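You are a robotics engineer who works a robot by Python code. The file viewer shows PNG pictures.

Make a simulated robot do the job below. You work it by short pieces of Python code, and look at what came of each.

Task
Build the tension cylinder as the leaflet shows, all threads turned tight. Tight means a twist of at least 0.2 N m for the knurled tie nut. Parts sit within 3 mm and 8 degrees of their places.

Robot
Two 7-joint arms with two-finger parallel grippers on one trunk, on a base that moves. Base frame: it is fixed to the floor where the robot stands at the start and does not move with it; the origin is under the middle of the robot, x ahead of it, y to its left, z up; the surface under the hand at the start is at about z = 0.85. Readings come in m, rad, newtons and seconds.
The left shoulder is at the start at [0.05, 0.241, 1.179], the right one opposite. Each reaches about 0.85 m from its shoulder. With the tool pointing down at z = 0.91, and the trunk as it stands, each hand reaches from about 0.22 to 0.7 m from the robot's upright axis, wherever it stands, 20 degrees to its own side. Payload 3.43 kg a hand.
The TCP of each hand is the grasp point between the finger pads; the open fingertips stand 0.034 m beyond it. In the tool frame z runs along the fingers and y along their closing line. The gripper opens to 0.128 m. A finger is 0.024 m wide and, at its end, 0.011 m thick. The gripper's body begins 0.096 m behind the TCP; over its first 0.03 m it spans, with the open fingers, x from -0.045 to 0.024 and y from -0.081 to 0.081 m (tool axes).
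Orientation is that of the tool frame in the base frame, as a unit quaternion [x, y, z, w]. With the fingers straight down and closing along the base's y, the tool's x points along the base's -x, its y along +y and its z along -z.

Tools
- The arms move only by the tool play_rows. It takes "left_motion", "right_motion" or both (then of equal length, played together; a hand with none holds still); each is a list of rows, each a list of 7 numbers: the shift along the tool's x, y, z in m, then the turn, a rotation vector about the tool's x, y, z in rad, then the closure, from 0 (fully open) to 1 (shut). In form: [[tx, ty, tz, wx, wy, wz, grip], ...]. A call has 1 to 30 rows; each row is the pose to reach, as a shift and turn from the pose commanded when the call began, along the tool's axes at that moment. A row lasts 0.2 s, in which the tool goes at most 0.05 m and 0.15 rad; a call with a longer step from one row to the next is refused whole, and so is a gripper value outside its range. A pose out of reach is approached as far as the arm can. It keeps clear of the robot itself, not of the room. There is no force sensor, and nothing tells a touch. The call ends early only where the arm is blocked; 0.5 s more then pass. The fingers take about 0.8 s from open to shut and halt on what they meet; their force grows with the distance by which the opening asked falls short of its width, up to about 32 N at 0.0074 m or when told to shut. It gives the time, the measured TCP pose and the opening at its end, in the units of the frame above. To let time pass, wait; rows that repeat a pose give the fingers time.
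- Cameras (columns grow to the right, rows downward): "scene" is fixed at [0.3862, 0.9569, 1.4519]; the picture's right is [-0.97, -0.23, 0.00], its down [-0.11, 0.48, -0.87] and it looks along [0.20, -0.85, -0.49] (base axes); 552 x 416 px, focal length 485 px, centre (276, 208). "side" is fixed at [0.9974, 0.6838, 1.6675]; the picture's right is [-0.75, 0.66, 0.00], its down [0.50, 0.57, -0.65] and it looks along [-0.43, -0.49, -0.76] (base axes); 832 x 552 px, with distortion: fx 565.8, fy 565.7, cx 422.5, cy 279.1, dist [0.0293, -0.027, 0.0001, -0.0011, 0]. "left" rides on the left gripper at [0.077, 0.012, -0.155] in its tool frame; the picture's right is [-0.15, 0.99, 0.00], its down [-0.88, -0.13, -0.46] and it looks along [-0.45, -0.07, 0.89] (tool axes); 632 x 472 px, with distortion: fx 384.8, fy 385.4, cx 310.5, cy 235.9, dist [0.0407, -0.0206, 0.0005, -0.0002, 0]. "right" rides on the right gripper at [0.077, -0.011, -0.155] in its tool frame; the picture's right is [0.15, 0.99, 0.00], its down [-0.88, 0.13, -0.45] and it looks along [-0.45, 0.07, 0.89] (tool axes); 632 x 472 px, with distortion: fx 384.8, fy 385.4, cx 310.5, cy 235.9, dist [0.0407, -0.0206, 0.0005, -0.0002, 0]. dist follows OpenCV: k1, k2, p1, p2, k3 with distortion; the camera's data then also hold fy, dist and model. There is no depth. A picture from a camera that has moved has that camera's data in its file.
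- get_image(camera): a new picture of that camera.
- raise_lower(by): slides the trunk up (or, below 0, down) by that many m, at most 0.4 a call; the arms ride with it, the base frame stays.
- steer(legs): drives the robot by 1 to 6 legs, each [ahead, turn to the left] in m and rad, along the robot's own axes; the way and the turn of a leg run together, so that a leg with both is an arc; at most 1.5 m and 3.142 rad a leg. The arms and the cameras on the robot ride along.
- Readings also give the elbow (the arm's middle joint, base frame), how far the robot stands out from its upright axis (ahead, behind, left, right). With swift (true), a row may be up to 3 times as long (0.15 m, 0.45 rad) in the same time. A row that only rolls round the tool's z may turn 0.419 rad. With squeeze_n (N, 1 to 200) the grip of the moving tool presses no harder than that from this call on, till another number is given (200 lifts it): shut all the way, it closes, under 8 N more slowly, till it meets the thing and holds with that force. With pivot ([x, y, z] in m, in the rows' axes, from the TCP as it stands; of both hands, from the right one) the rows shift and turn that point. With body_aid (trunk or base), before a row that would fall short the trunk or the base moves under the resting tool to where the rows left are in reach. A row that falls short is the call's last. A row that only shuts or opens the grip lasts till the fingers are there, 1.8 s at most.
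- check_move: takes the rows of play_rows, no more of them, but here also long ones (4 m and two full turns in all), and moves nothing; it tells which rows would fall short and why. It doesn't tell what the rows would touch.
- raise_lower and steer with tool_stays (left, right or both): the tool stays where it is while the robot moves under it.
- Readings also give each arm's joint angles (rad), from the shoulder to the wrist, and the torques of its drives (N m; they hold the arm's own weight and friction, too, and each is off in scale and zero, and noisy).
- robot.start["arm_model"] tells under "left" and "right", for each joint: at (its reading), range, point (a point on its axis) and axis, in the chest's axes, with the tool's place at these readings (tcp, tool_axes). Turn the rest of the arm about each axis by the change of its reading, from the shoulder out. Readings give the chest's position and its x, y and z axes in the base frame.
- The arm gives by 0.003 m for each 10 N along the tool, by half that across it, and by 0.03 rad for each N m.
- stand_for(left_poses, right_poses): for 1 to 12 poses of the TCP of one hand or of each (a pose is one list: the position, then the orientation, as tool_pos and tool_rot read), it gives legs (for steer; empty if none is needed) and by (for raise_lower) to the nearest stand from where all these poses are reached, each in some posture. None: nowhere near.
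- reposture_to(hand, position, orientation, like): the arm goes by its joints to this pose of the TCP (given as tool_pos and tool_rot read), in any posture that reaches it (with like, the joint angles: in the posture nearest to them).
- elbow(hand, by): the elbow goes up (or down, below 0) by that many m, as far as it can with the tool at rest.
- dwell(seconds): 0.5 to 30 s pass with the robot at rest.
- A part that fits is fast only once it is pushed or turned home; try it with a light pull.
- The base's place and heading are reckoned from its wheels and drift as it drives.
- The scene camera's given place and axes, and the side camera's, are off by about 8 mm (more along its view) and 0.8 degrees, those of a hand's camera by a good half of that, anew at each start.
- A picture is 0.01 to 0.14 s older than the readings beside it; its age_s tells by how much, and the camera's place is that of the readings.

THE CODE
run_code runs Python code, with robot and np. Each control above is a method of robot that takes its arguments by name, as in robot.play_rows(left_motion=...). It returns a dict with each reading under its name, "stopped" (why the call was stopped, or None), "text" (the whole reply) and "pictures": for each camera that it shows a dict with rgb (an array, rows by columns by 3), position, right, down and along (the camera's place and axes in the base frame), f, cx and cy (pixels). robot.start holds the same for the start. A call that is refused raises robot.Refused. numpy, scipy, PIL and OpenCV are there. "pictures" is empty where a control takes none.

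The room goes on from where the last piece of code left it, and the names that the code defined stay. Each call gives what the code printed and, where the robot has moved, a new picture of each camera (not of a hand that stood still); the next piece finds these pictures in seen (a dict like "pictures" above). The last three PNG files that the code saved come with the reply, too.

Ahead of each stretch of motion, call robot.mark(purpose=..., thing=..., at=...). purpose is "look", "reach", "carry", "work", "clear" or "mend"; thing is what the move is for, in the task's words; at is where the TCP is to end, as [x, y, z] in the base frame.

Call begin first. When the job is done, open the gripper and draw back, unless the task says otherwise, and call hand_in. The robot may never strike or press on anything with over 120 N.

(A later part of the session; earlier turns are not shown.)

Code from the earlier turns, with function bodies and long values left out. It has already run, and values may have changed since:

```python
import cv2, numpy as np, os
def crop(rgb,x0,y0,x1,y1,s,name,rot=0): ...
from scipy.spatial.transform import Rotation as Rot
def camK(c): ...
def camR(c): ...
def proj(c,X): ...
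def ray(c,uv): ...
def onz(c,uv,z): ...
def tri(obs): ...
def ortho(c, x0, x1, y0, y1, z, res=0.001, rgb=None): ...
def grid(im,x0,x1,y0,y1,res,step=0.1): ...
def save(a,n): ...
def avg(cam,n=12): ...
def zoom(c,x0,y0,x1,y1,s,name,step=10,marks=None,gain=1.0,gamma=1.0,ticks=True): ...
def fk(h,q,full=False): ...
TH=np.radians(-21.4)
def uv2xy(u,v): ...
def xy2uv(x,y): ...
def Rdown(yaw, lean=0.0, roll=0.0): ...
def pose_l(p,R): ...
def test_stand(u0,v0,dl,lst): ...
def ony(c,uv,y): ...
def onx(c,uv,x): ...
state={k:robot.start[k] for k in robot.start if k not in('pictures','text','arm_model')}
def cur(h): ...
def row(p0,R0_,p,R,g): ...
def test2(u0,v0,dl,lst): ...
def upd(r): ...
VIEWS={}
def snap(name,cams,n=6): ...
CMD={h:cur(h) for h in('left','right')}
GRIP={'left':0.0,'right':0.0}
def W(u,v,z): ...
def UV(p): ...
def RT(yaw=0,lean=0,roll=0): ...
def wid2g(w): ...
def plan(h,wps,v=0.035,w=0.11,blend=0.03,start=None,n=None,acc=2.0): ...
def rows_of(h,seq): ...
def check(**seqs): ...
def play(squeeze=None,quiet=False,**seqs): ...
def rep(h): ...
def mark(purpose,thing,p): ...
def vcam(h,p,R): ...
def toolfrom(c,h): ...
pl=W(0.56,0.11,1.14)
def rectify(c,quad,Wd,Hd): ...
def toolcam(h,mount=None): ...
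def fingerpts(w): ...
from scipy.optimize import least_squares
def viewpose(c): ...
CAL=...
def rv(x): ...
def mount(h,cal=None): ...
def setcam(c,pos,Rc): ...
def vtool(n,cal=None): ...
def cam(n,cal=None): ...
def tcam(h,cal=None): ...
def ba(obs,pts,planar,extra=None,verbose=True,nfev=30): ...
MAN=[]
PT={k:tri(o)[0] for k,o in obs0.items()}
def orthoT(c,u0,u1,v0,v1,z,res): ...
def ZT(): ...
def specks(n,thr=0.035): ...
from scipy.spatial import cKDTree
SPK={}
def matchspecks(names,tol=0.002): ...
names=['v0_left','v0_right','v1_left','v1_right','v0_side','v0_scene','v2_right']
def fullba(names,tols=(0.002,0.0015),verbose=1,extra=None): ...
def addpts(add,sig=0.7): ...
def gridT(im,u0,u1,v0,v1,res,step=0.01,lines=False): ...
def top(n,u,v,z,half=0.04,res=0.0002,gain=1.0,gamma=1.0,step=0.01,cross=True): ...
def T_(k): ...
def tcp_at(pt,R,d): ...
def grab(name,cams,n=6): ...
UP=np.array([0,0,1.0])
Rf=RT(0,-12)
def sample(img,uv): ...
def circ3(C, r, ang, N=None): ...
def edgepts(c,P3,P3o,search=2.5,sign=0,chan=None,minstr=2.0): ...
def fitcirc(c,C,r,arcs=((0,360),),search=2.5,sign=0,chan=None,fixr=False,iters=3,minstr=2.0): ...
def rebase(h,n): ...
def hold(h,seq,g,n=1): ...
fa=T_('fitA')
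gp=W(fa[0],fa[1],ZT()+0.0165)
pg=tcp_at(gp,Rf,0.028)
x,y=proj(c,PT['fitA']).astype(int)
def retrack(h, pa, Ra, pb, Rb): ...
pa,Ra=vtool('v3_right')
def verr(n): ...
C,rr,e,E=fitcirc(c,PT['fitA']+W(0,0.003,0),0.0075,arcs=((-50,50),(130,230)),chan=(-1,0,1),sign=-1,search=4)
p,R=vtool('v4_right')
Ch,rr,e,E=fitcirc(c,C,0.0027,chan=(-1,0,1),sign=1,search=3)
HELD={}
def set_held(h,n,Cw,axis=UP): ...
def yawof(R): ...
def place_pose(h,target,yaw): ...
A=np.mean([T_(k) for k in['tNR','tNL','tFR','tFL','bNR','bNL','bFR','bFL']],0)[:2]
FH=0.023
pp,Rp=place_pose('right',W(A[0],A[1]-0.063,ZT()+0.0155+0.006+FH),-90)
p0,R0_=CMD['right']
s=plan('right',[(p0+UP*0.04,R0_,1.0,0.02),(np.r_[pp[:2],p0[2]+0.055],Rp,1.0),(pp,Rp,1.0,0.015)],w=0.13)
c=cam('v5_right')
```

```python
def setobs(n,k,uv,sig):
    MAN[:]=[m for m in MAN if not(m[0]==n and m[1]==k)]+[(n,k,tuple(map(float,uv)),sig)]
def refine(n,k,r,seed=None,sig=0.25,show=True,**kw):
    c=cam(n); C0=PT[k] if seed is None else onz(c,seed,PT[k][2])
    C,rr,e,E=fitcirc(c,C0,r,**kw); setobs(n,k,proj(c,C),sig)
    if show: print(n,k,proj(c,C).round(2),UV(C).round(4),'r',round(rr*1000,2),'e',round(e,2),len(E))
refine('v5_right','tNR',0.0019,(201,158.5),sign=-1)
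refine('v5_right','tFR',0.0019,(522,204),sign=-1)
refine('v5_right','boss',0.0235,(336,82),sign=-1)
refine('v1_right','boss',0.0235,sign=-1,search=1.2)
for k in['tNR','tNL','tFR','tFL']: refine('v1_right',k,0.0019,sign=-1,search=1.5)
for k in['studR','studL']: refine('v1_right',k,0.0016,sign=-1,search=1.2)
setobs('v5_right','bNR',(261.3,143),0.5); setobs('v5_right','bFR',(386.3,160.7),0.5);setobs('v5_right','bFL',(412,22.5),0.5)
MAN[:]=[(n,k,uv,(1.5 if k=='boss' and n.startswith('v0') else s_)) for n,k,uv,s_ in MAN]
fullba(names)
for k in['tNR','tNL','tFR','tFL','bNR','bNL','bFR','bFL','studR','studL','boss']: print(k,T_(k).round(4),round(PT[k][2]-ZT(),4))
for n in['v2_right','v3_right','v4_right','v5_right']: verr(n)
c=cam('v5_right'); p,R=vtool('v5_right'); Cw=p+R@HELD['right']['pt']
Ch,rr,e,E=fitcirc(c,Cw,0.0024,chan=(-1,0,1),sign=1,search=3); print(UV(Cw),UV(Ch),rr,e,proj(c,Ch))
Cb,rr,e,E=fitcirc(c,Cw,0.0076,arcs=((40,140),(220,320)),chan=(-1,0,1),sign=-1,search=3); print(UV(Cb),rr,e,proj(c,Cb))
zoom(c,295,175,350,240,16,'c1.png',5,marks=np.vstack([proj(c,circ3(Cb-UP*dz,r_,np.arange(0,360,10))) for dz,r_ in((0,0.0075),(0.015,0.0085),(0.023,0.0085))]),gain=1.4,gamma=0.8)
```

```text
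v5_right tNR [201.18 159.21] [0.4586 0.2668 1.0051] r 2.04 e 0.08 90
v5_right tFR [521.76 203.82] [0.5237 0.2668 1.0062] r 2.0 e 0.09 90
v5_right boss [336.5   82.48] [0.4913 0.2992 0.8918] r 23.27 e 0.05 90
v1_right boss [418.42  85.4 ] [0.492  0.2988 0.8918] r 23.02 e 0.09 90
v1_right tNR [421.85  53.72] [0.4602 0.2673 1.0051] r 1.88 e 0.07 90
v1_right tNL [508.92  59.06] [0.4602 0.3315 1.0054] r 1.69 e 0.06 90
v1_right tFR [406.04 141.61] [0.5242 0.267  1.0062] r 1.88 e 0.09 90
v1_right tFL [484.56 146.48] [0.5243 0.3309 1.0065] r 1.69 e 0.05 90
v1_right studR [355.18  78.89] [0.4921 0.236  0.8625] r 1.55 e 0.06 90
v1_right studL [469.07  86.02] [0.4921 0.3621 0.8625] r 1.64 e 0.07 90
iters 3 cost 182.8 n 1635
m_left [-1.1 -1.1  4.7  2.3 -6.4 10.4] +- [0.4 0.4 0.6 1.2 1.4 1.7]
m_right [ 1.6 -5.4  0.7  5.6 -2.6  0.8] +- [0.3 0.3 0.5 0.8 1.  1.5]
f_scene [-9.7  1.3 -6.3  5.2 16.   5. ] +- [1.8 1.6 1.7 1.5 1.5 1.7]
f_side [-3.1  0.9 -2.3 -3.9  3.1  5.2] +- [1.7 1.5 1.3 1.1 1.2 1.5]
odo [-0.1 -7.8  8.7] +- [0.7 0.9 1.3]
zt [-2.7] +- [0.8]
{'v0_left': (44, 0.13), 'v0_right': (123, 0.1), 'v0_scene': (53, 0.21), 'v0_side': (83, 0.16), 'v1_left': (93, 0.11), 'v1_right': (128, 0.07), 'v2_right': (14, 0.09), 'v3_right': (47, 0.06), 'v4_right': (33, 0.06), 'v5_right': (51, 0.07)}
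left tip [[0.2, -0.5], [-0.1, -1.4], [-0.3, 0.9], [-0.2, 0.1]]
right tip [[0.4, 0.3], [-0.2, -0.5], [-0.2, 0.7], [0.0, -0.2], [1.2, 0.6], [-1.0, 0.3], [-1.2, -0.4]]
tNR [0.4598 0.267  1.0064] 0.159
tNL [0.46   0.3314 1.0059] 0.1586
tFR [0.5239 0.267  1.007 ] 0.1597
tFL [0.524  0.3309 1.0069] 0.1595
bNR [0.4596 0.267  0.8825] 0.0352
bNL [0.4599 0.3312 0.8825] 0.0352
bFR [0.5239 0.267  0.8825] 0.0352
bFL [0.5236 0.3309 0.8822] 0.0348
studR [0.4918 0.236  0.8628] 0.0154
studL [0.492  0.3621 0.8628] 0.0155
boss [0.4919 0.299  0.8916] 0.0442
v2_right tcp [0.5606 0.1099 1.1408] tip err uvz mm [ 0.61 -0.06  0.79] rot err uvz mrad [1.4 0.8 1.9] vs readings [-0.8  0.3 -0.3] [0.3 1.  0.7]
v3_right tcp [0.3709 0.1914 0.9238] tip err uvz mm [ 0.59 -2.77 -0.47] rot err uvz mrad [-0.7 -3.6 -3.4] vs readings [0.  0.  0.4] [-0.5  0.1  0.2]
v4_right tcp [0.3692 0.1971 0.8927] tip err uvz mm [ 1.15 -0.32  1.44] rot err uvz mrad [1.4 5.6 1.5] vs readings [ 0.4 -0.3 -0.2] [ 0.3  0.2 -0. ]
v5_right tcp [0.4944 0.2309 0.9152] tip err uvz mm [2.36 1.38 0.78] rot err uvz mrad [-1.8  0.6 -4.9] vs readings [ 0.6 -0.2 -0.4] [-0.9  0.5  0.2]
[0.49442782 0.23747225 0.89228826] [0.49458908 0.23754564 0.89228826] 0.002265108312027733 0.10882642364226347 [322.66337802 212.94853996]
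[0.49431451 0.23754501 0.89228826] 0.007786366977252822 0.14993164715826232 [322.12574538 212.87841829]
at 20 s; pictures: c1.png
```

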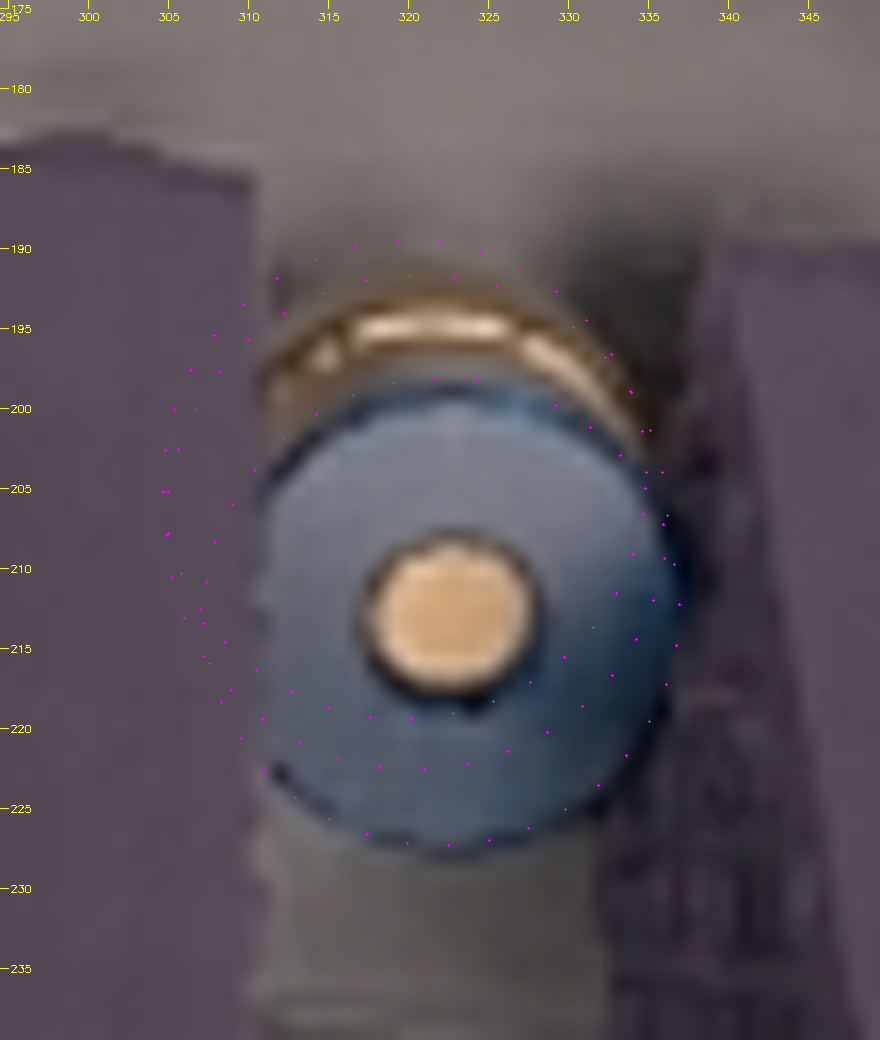

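```python
def localize(n,extra_obs=(),tol=0.0025,verbose=True):
    """pose of one hand view from the fixed map of specks (and any named points)"""
    CAL.setdefault('p_'+n,np.zeros(6))
    if n not in SPK: SPK[n]=specks(n)
    sg=np.r_[[0.0007]*3,[0.0015]*3]*VIEWS[n].get('sig',1.0); T=cKDTree(MAP[:,:2]); m=0; e=0
    for tl in(tol,0.0015,0.0009):
        U=np.zeros((0,2)); X=np.zeros((0,3)); S=np.zeros(0)
        if len(SPK[n]):
            d,i=T.query(onz(cam(n),SPK[n],ZT())[:,:2]); ok=d<tl; U=SPK[n][ok]; X=MAP[i[ok]]; S=np.full(ok.sum(),0.3); m=ok.sum()
        for P_,uv,s_ in extra_obs: U=np.vstack([U,uv]); X=np.vstack([X,P_]); S=np.r_[S,s_]
        if len(U)==0: break
        def f(x):
            cal=dict(CAL); cal['p_'+n]=x*sg; e=(proj(cam(n,cal),X)-U)/S[:,None]; mm=np.linalg.norm(e,axis=1,keepdims=True)
            return np.r_[(e/np.sqrt(np.sqrt(1+(mm/2)**2))).ravel(),x]
        CAL['p_'+n]=least_squares(f,CAL['p_'+n]/sg,diff_step=None).x*sg
        e=np.median(np.linalg.norm(proj(cam(n),X)-U,axis=1))
    if verbose: print('localize',n,m,'specks, median px',round(float(e),2)); verr(n)
def buildmap():
    global MAP
    o,p=matchspecks(names,0.0012); by={}
    for n,k,uv,s_ in o:
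        c=cam(n); X=onz(c,uv,ZT()); dist=np.linalg.norm(X-c['position'])/c['f']
        by.setdefault(k,[]).append((X,1/dist**2))
    MAP=np.array([sum(x*w for x,w in v)/sum(w for x,w in v) for v in by.values()]); print('map',len(MAP))
buildmap()
def held_at(h,n):
    p,R=vtool(n); return p+R@HELD[h]['pt']
def shift(h,d,g=None,v=0.01,acc=1.0): return plan(h,[(CMD[h][0]+d,CMD[h][1],g)],v=v,acc=acc)
A=np.array([0.4919,0.2990])
tgt=W(A[0],A[1]-0.063,PT['studR'][2]+0.0015+FH)
d=tgt-held_at('right','v5_right'); print(UV(d))
r=play(right=shift('right',d,v=0.005))
grab('v6',['right']); localize('v6_right')
print(UV(held_at('right','v6_right')-tgt)*1000)
```

```text
map 199
[-0.00252782 -0.00147225 -0.00500938]
right uvz [0.4925 0.2284 0.9107] err mm [3.  0.3 1.4] rot err [-2.1 -1.7 -6.2] w 0.0137 q [1.665, 0.483, -1.812, 1.916, -1.506, 1.145, -0.246] tau [11.39, 0.66, 5.99, -0.16, 0.0, -0.49, 0.22] t 20.8
localize v6_right 41 specks, median px 0.11
v6_right tcp [0.4921 0.2287 0.9105] tip err uvz mm [2.62 0.67 1.15] rot err uvz mrad [-1.6  0.  -4.4] vs readings [-0.1 -0.2 -0.4] [-0.2  1.7  0.7]
[ 0.25332248 -0.71755524  0.37224468]
at 21 s; pictures: scene, right, side
```

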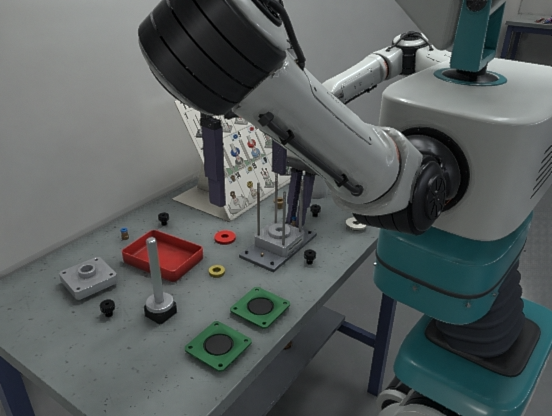

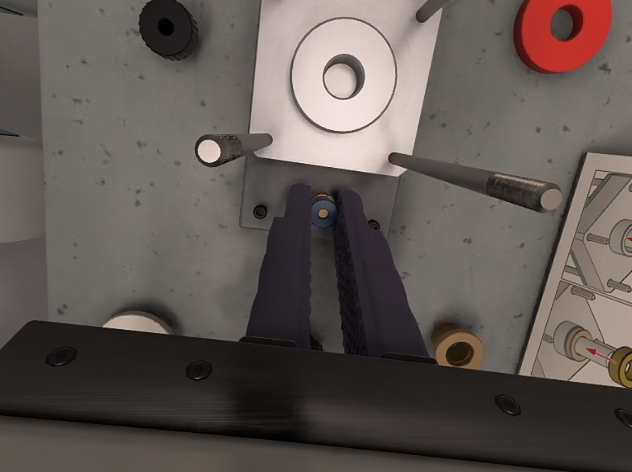

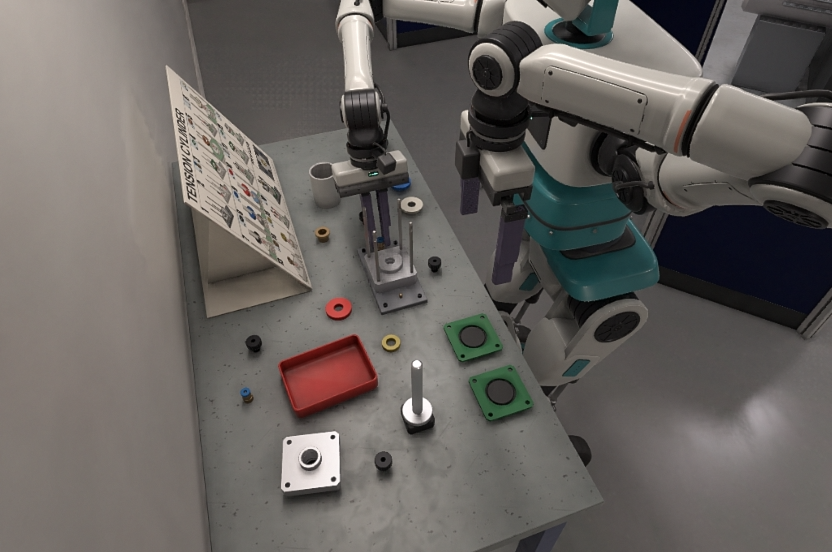

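```python
p0,R0_=CMD['right']
s=plan('right',[(p0+W(-0.0002,0.0006,-0.001),R0_,None,0.002),(p0+W(-0.0002,0.0006,-0.0115),R0_,None,0.004)],acc=1.0)
mark('work','near fitting onto its stud',s[-1][0])
r=play(right=s)
grab('v7',['right']); VIEWS['v7_right']['sig']=1.5; localize('v7_right')
Cw=held_at('right','v7_right'); print(UV(Cw),Cw[2]-ZT()-FH)
c=cam('v7_right')
Ch,rr,e,E=fitcirc(c,Cw,0.0024,chan=(-1,0,1),sign=1,search=3); print(UV(Ch),rr,e,proj(c,Ch))
zoom(c,230,140,410,260,6,'c1.png',10,gain=1.4,gamma=0.8)
```

```text
right uvz [0.4918 0.2289 0.9036] err mm [2.4 0.3 5.8] rot err [-0.4 -0.6 -6. ] w 0.0137 q [1.651, 0.48, -1.82, 1.913, -1.522, 1.134, -0.243] tau [9.37, 0.29, 3.74, 0.33, 0.14, -0.23, 0.08] t 22.1
localize v7_right 39 specks, median px 0.13
v7_right tcp [0.4915 0.2293 0.9028] tip err uvz mm [2.19 0.68 4.98] rot err uvz mrad [-0.9  2.1 -5.8] vs readings [-0.4 -0.1 -0.9] [-1.   1.6 -0. ]
[0.49154197 0.23589086 0.87997561] 0.009637182309383728
[0.49174504 0.23595638 0.87997561] 0.0022654494730357687 0.09127527328809013 [322.74288581 212.97431959]
at 22 s; pictures: scene, right, side, c1.png
```

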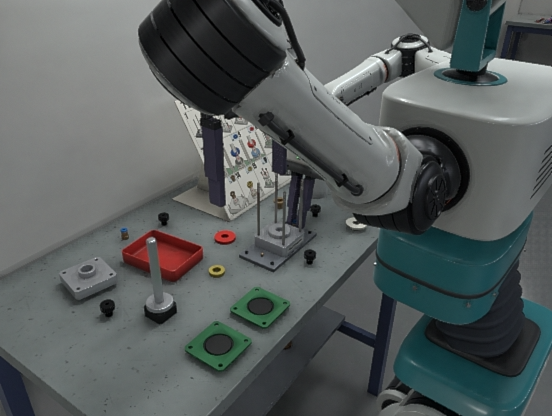

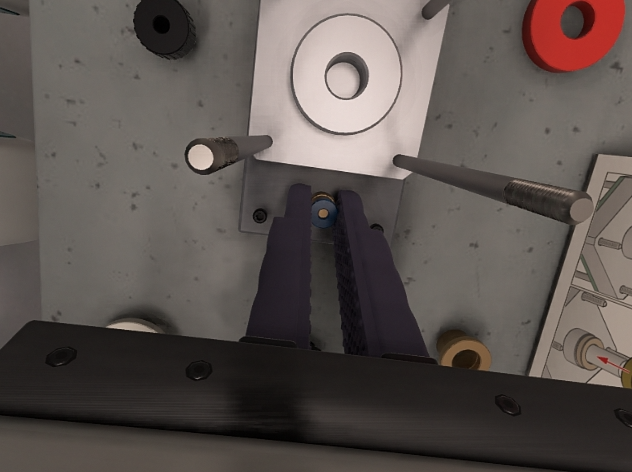

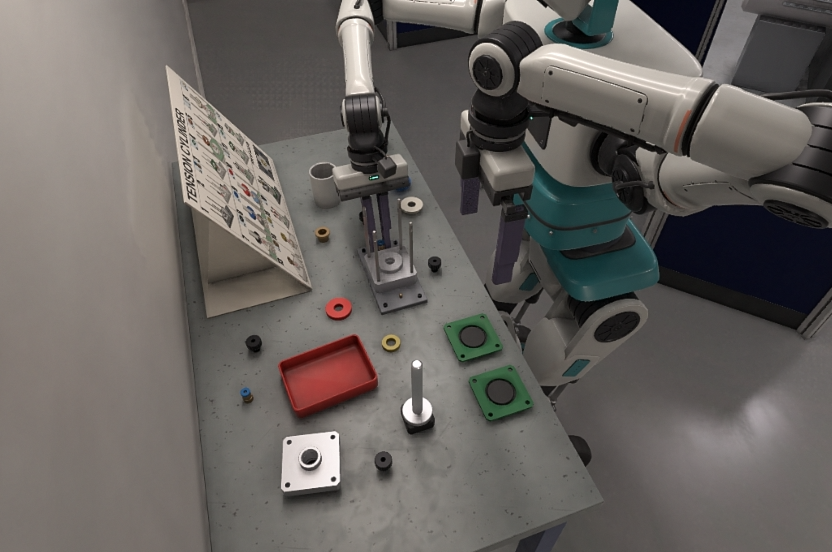

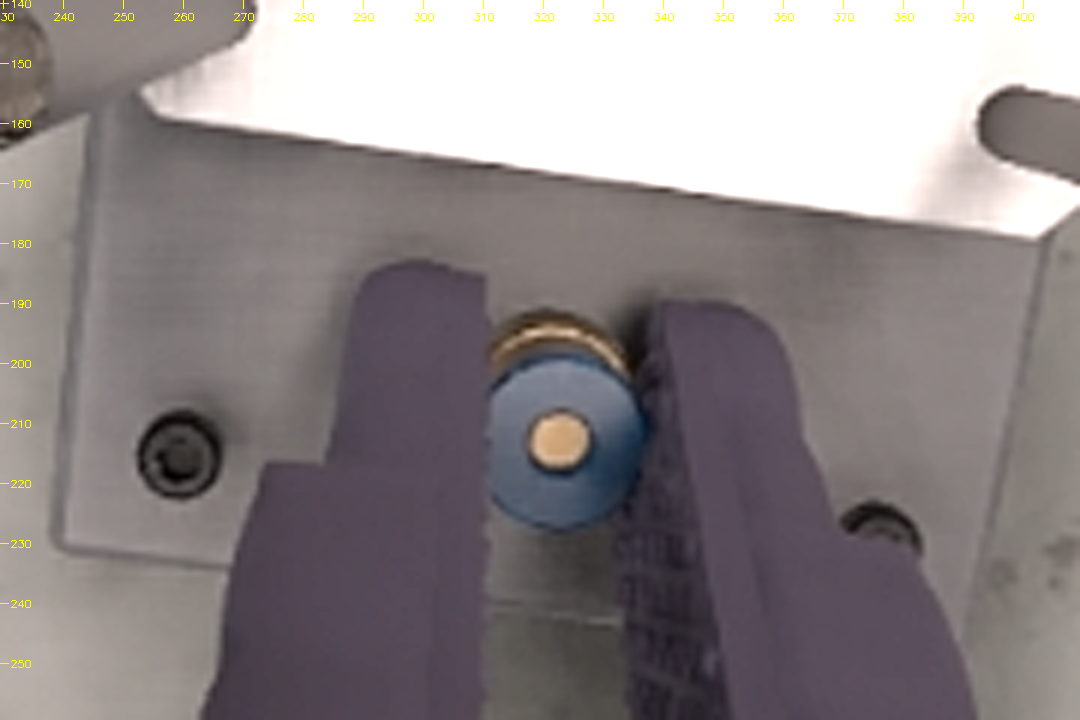

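```python
for k,o in {'pNL':{'v1_right':(497,41.2),'v0_scene':(273.3,269),'v0_side':(426.7,299.5),'v1_left':(220,172.5),'v0_left':(313,311)},
 'pFL':{'v1_right':(474.7,126.3),'v0_scene':(239,254.3),'v0_side':(380.7,312),'v1_left':(242.7,237.5)},
 'pNR':{'v1_right':(339.5,32),'v0_scene':(316,232.5),'v1_left':(87.5,203.7),'v5_right':(236.3,228),'v7_right':(238.5,231)}}.items():
    X,e=tri([(cam(n),uv) for n,uv in o.items()]); print(k,UV(X).round(4),round(X[2]-ZT(),4),e)
def jacT(h,q):
    p,R,pts,ax=fk(h,q,True); Rc=np.array(state['chest axes']).T
    J=np.array([np.r_[Rc@np.cross(ax[i],p-pts[i]),Rc@ax[i]] for i in range(7)]); return J
J=jacT('right',state['right_joint angles'])
dt=np.array([9.37,0.29,3.74,0.33,0.14,-0.23,0.08])-np.array([11.39,0.66,5.99,-0.16,0.0,-0.49,0.22])
print('force by the hand',np.linalg.lstsq(J[:,:3],dt,rcond=None)[0])
zoom(avg('side'),350,200,430,300,10,'c1.png',10,gain=1.3)
```

```text
pNL [0.4471 0.3831 0.8542] 0.0069 [array([-0.4, -0.1]), array([0.1, 0.8]), array([0.4, 0.2]), array([-0.9, -0.2]), array([-0.2,  1.7])]
pFL [0.5358 0.3827 0.8551] 0.0078 [array([-0.2,  0. ]), array([-0.1,  0. ]), array([0.3, 0. ]), array([-0.1,  0.2])]
pNR [0.4476 0.2147 0.8554] 0.008 [array([-0.1, -0.5]), array([0. , 0.2]), array([-0.8,  0.6]), array([ 0.5, -0.8]), array([ 0.3, -0.6])]
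force by the hand [-1.06804142  0.36943199 -5.51070727]
at 22 s; pictures: c1.png
```

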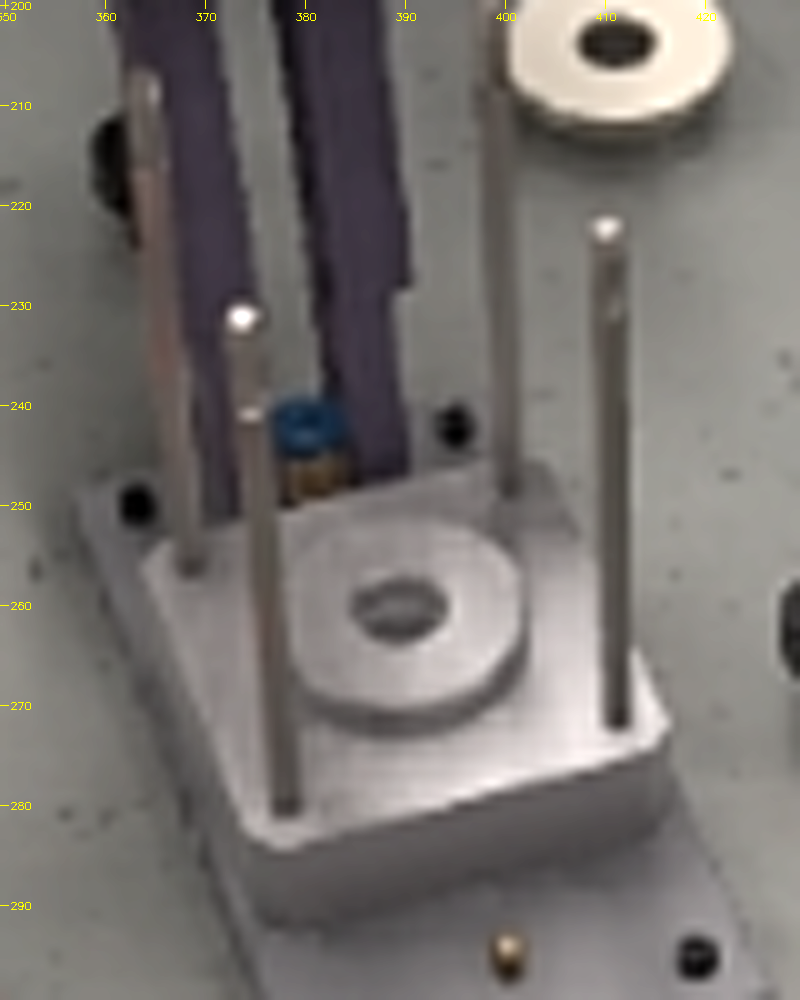

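```python
r=play(right=shift('right',W(0,0,-0.006),v=0.003))
grab('v8',['right']); VIEWS['v8_right']['sig']=1.5; localize('v8_right')
Cw=held_at('right','v8_right'); print(UV(Cw),Cw[2]-ZT()-FH)
c=cam('v8_right')
Ch,rr,e,E=fitcirc(c,Cw,0.0024,chan=(-1,0,1),sign=1,search=3); print(UV(Ch),rr,e,proj(c,Ch))
def force(h,tau0):
    J=jacT(h,state[h+'_joint angles']); dt=np.array(state[h+'_joint torques'])-tau0
    return UV(np.linalg.lstsq(J[:,:3],dt,rcond=None)[0]).round(1)
print(force('right',np.array([11.39,0.66,5.99,-0.16,0.0,-0.49,0.22])))
zoom(c,230,140,410,260,6,'c1.png',10,gain=1.4,gamma=0.8)
```

```text
right uvz [0.4918 0.2289 0.9036] err mm [ 2.4  0.3 11.8] rot err [ 3.4 -3.  -3.3] w 0.0137 q [1.648, 0.482, -1.82, 1.909, -1.525, 1.133, -0.246] tau [5.18, -1.32, -0.2, -1.0, -0.74, -0.68, 0.12] t 23.0
localize v8_right 41 specks, median px 0.11
v8_right tcp [0.4915 0.2293 0.9028] tip err uvz mm [ 2.24  0.69 10.92] rot err uvz mrad [ 2.1 -1.  -4.9] vs readings [-0.2  0.2 -0.5] [-1.2  0.5 -0.9]
[0.49156533 0.23588565 0.87991815] 0.00957972188572278
[0.49177844 0.23595981 0.87991815] 0.0022516663179627146 0.08944499940426776 [322.76500765 212.96028063]
[  3.6   5.3 -22. ]
at 23 s; pictures: scene, side, c1.png
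```

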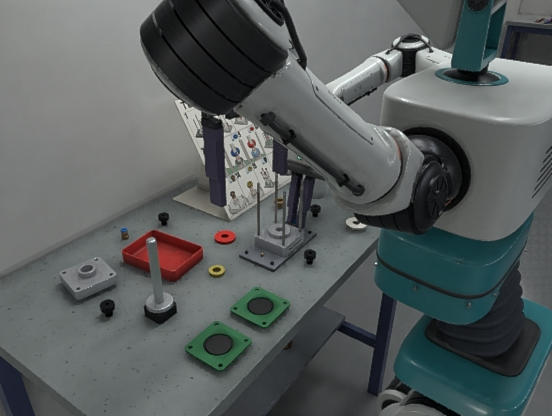

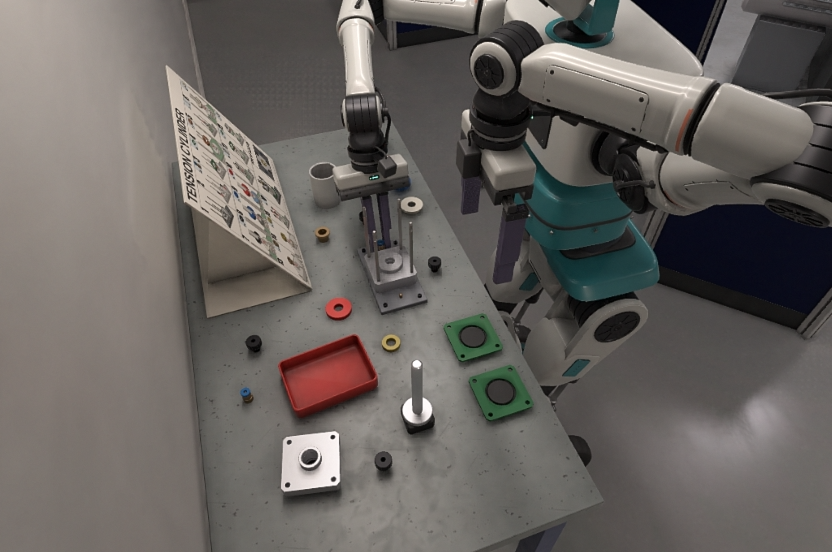

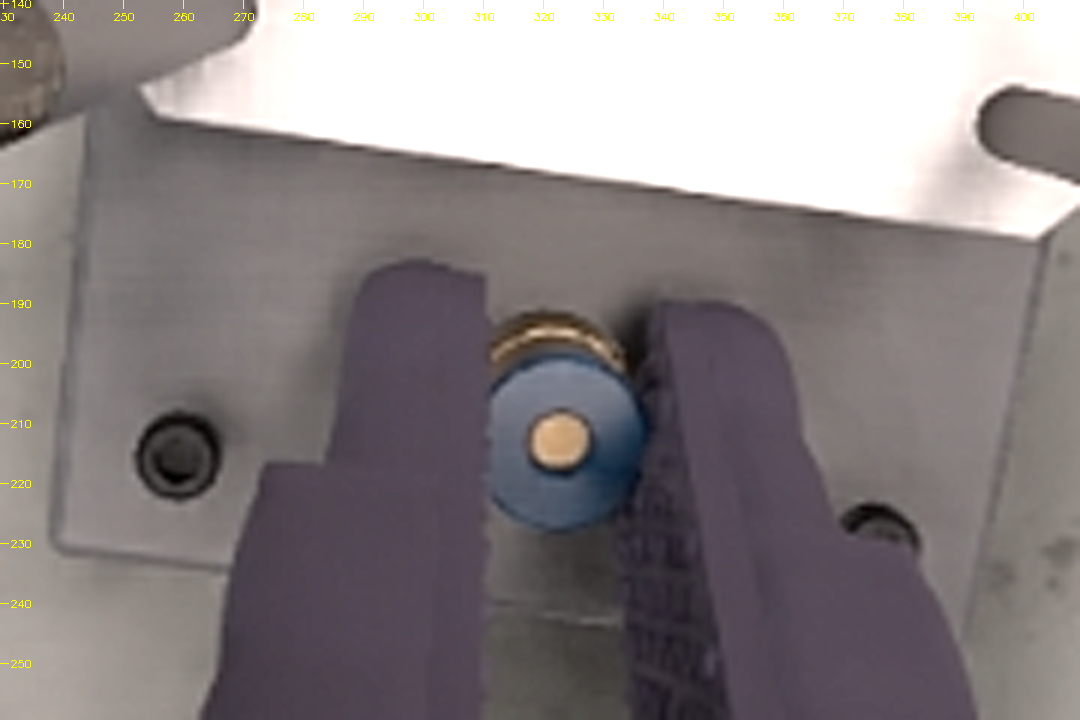

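```python
def boxpts(u0,u1,v0,v1,zs,n=60):
    o=[]
    for z in zs:
        for t in np.linspace(0,1,n): o+=[W(u0,v0+(v1-v0)*t,z),W(u1,v0+(v1-v0)*t,z),W(u0+(u1-u0)*t,v0,z),W(u0+(u1-u0)*t,v1,z)]
    return np.array(o)
B=boxpts(A[0]-0.045,A[0]+0.045,A[1]-0.085,A[1]+0.085,[ZT(),ZT()+0.008])
c=cam('v3_right'); a=zoom(c,320,305,400,365,14,None,5,marks=proj(c,B),gain=1.5)
a2=zoom(c,510,330,590,390,14,None,5,marks=proj(c,B),gain=1.5); save(np.vstack([a,a2]),'c1.png')
c=cam('v0_scene'); zoom(c,232,225,322,278,16,'c2.png',5,marks=proj(c,B),gain=1.5)
c=cam('v0_side'); zoom(c,370,280,435,320,20,'c3.png',5,marks=proj(c,B),gain=1.5)
for n in['v4_right','v7_right','v8_right']: print(n,vtool(n)[0],VIEWS[n]['tool_p'],toolfrom(VIEWS[n],'right')[0])
```

```text
v4_right [0.41566093 0.04877018 0.89267249] [0.4152 0.0497 0.892 ] [0.41557534 0.04874586 0.89371355]
v7_right [0.54133451 0.03416626 0.90283267] [0.5414 0.0337 0.9036] [0.54210605 0.0344322  0.90378657]
v8_right [0.5412681  0.03411149 0.90275492] [0.5414 0.0337 0.9036] [0.54139062 0.03407964 0.90282985]
at 23 s; pictures: c1.png, c2.png, c3.png
```

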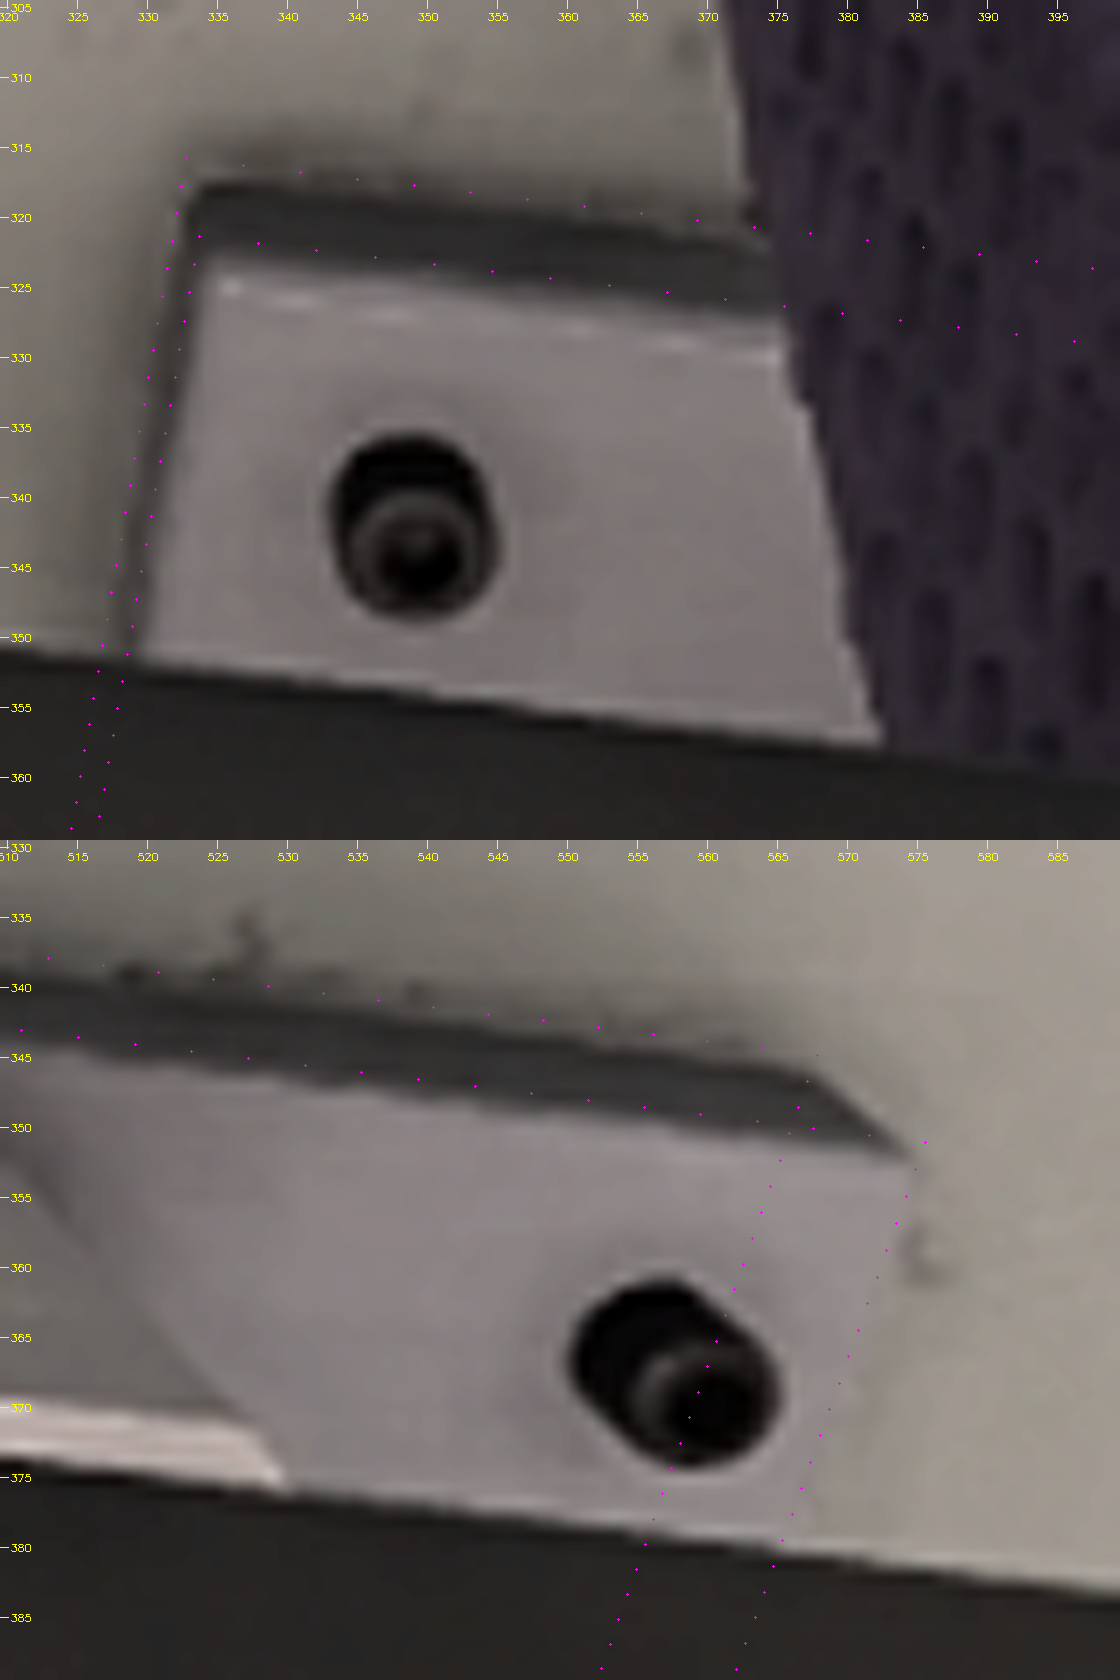

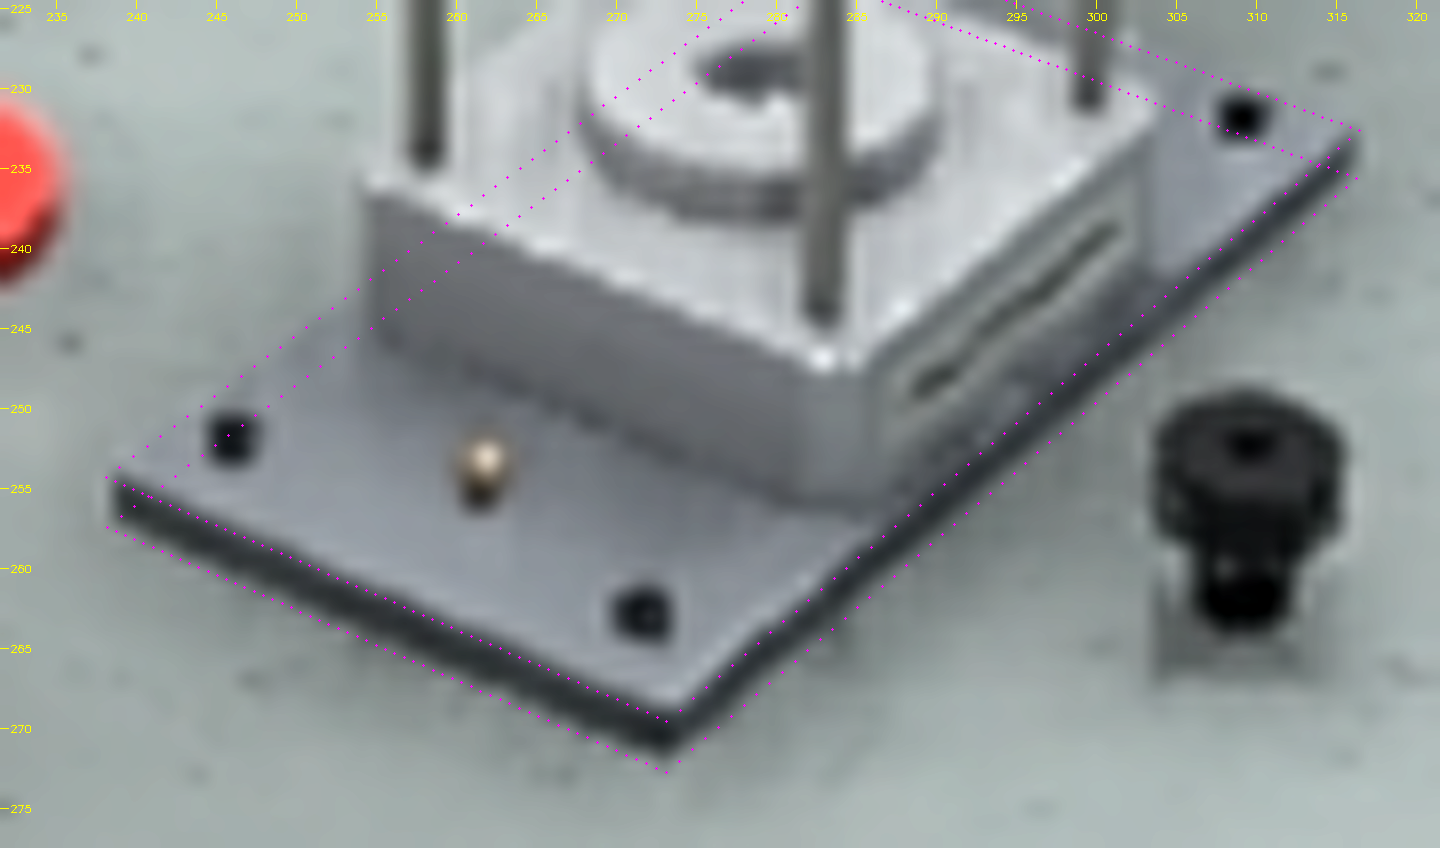

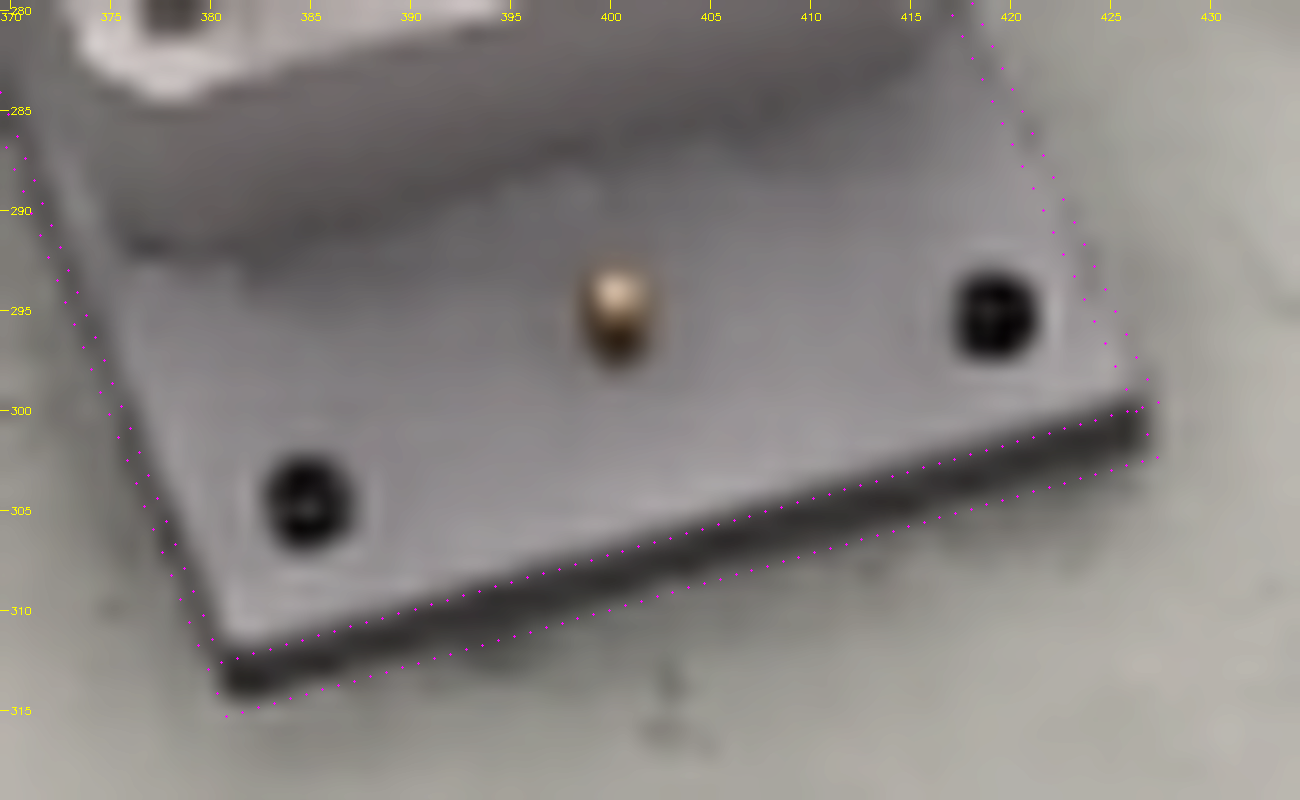

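```python
r=play(right=shift('right',W(0,0,0.0125),v=0.005))
grab('v9',['right']); VIEWS['v9_right']['sig']=1.5; localize('v9_right')
Cw=held_at('right','v9_right'); print(UV(Cw),Cw[2]-ZT()-FH)
c=cam('v9_right')
Ch,rr,e,E=fitcirc(c,Cw,0.0024,chan=(-1,0,1),sign=1,search=3); print(UV(Ch),rr,e,proj(c,Ch))
print(force('right',np.array([11.39,0.66,5.99,-0.16,0.0,-0.49,0.22])))
```

```text
right uvz [0.4918 0.2289 0.9036] err mm [ 2.4  0.3 -0.7] rot err [ 0.7 -2.2 -6.1] w 0.0137 q [1.649, 0.485, -1.819, 1.918, -1.527, 1.134, -0.239] tau [12.38, 0.97, 6.32, 1.39, 0.83, 0.46, 0.14] t 24.1
localize v9_right 40 specks, median px 0.11
v9_right tcp [0.4915 0.2293 0.9028] tip err uvz mm [ 2.21  0.69 -1.56] rot err uvz mrad [ 0.4 -0.1 -5.6] vs readings [-0.2  0.2 -0.4] [-0.9  1.1  0.3]
[0.49154574 0.23589318 0.87994014] 0.009601717754799254
[0.49175862 0.23596023 0.87994014] 0.00224817867226877 0.0835875417657287 [322.76246701 212.97378565]
[-5.  -3.9  6.3]
at 24 s; pictures: scene, side
```

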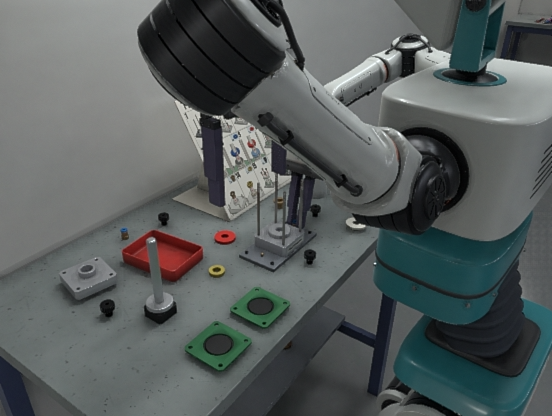

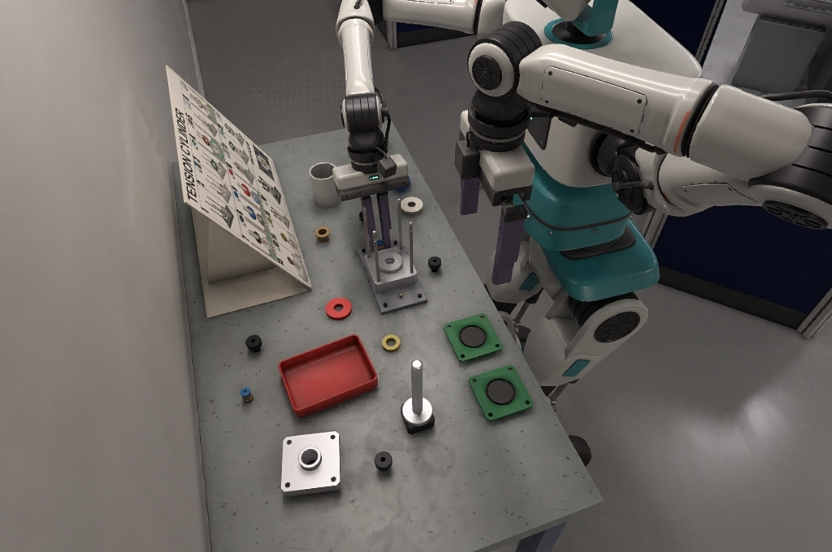

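```python
p0,R0_=CMD['right']
og=T_('orange'); Ro=RT(0,0)
ph=tcp_at(W(og[0],og[1],ZT()+0.045),Ro,0.034)
s=plan('right',[(p0-UP*0.0025,R0_,1.0)],acc=0.5)+[(p0-UP*0.0025,R0_,wid2g(0.028))]
GRIP['right']=wid2g(0.028)
s+=plan('right',[(p0+W(0,-0.008,0.05),R0_,wid2g(0.03),0.025),(ph+UP*0.03,Ro,wid2g(0.058)),(ph,Ro,None,0.02)],start=(p0-UP*0.0025,R0_),w=0.13)
print(len(s),check(right=s))
mark('clear','near fitting',ph)
r=play(right=s)
grab('v10',['right']); localize('v10_right')
c=cam('v10_right'); x,y=proj(c,PT['orange']).astype(int)
zoom(c,x-200,y-70,x+200,y+90,4,'c1.png',10,marks=proj(c,PT['orange']),gain=1.4,gamma=0.8)
zoom(avg('side'),350,200,430,300,10,'c2.png',10,gain=1.3)
```

```text
20 every row is in reach
right uvz [ 0.3925 -0.0311  0.9267] err mm [ 0.6 -1.2  0.4] rot err [ 3.6 -2.7 -0.5] w 0.0576 q [1.737, 1.342, -1.817, 2.347, -1.602, 1.48, -2.22] tau [6.51, -0.86, 4.69, -0.43, -0.03, -0.15, 0.18] t 29.4
localize v10_right 29 specks, median px 0.11
v10_right tcp [ 0.3932 -0.0309  0.9272] tip err uvz mm [ 1.24 -0.88  0.82] rot err uvz mrad [ 3.7 -0.5 -2.8] vs readings [0.5 0.2 0.1] [-0.1 -0.3 -1. ]
at 29 s; pictures: scene, right, side, c1.png, c2.png
```

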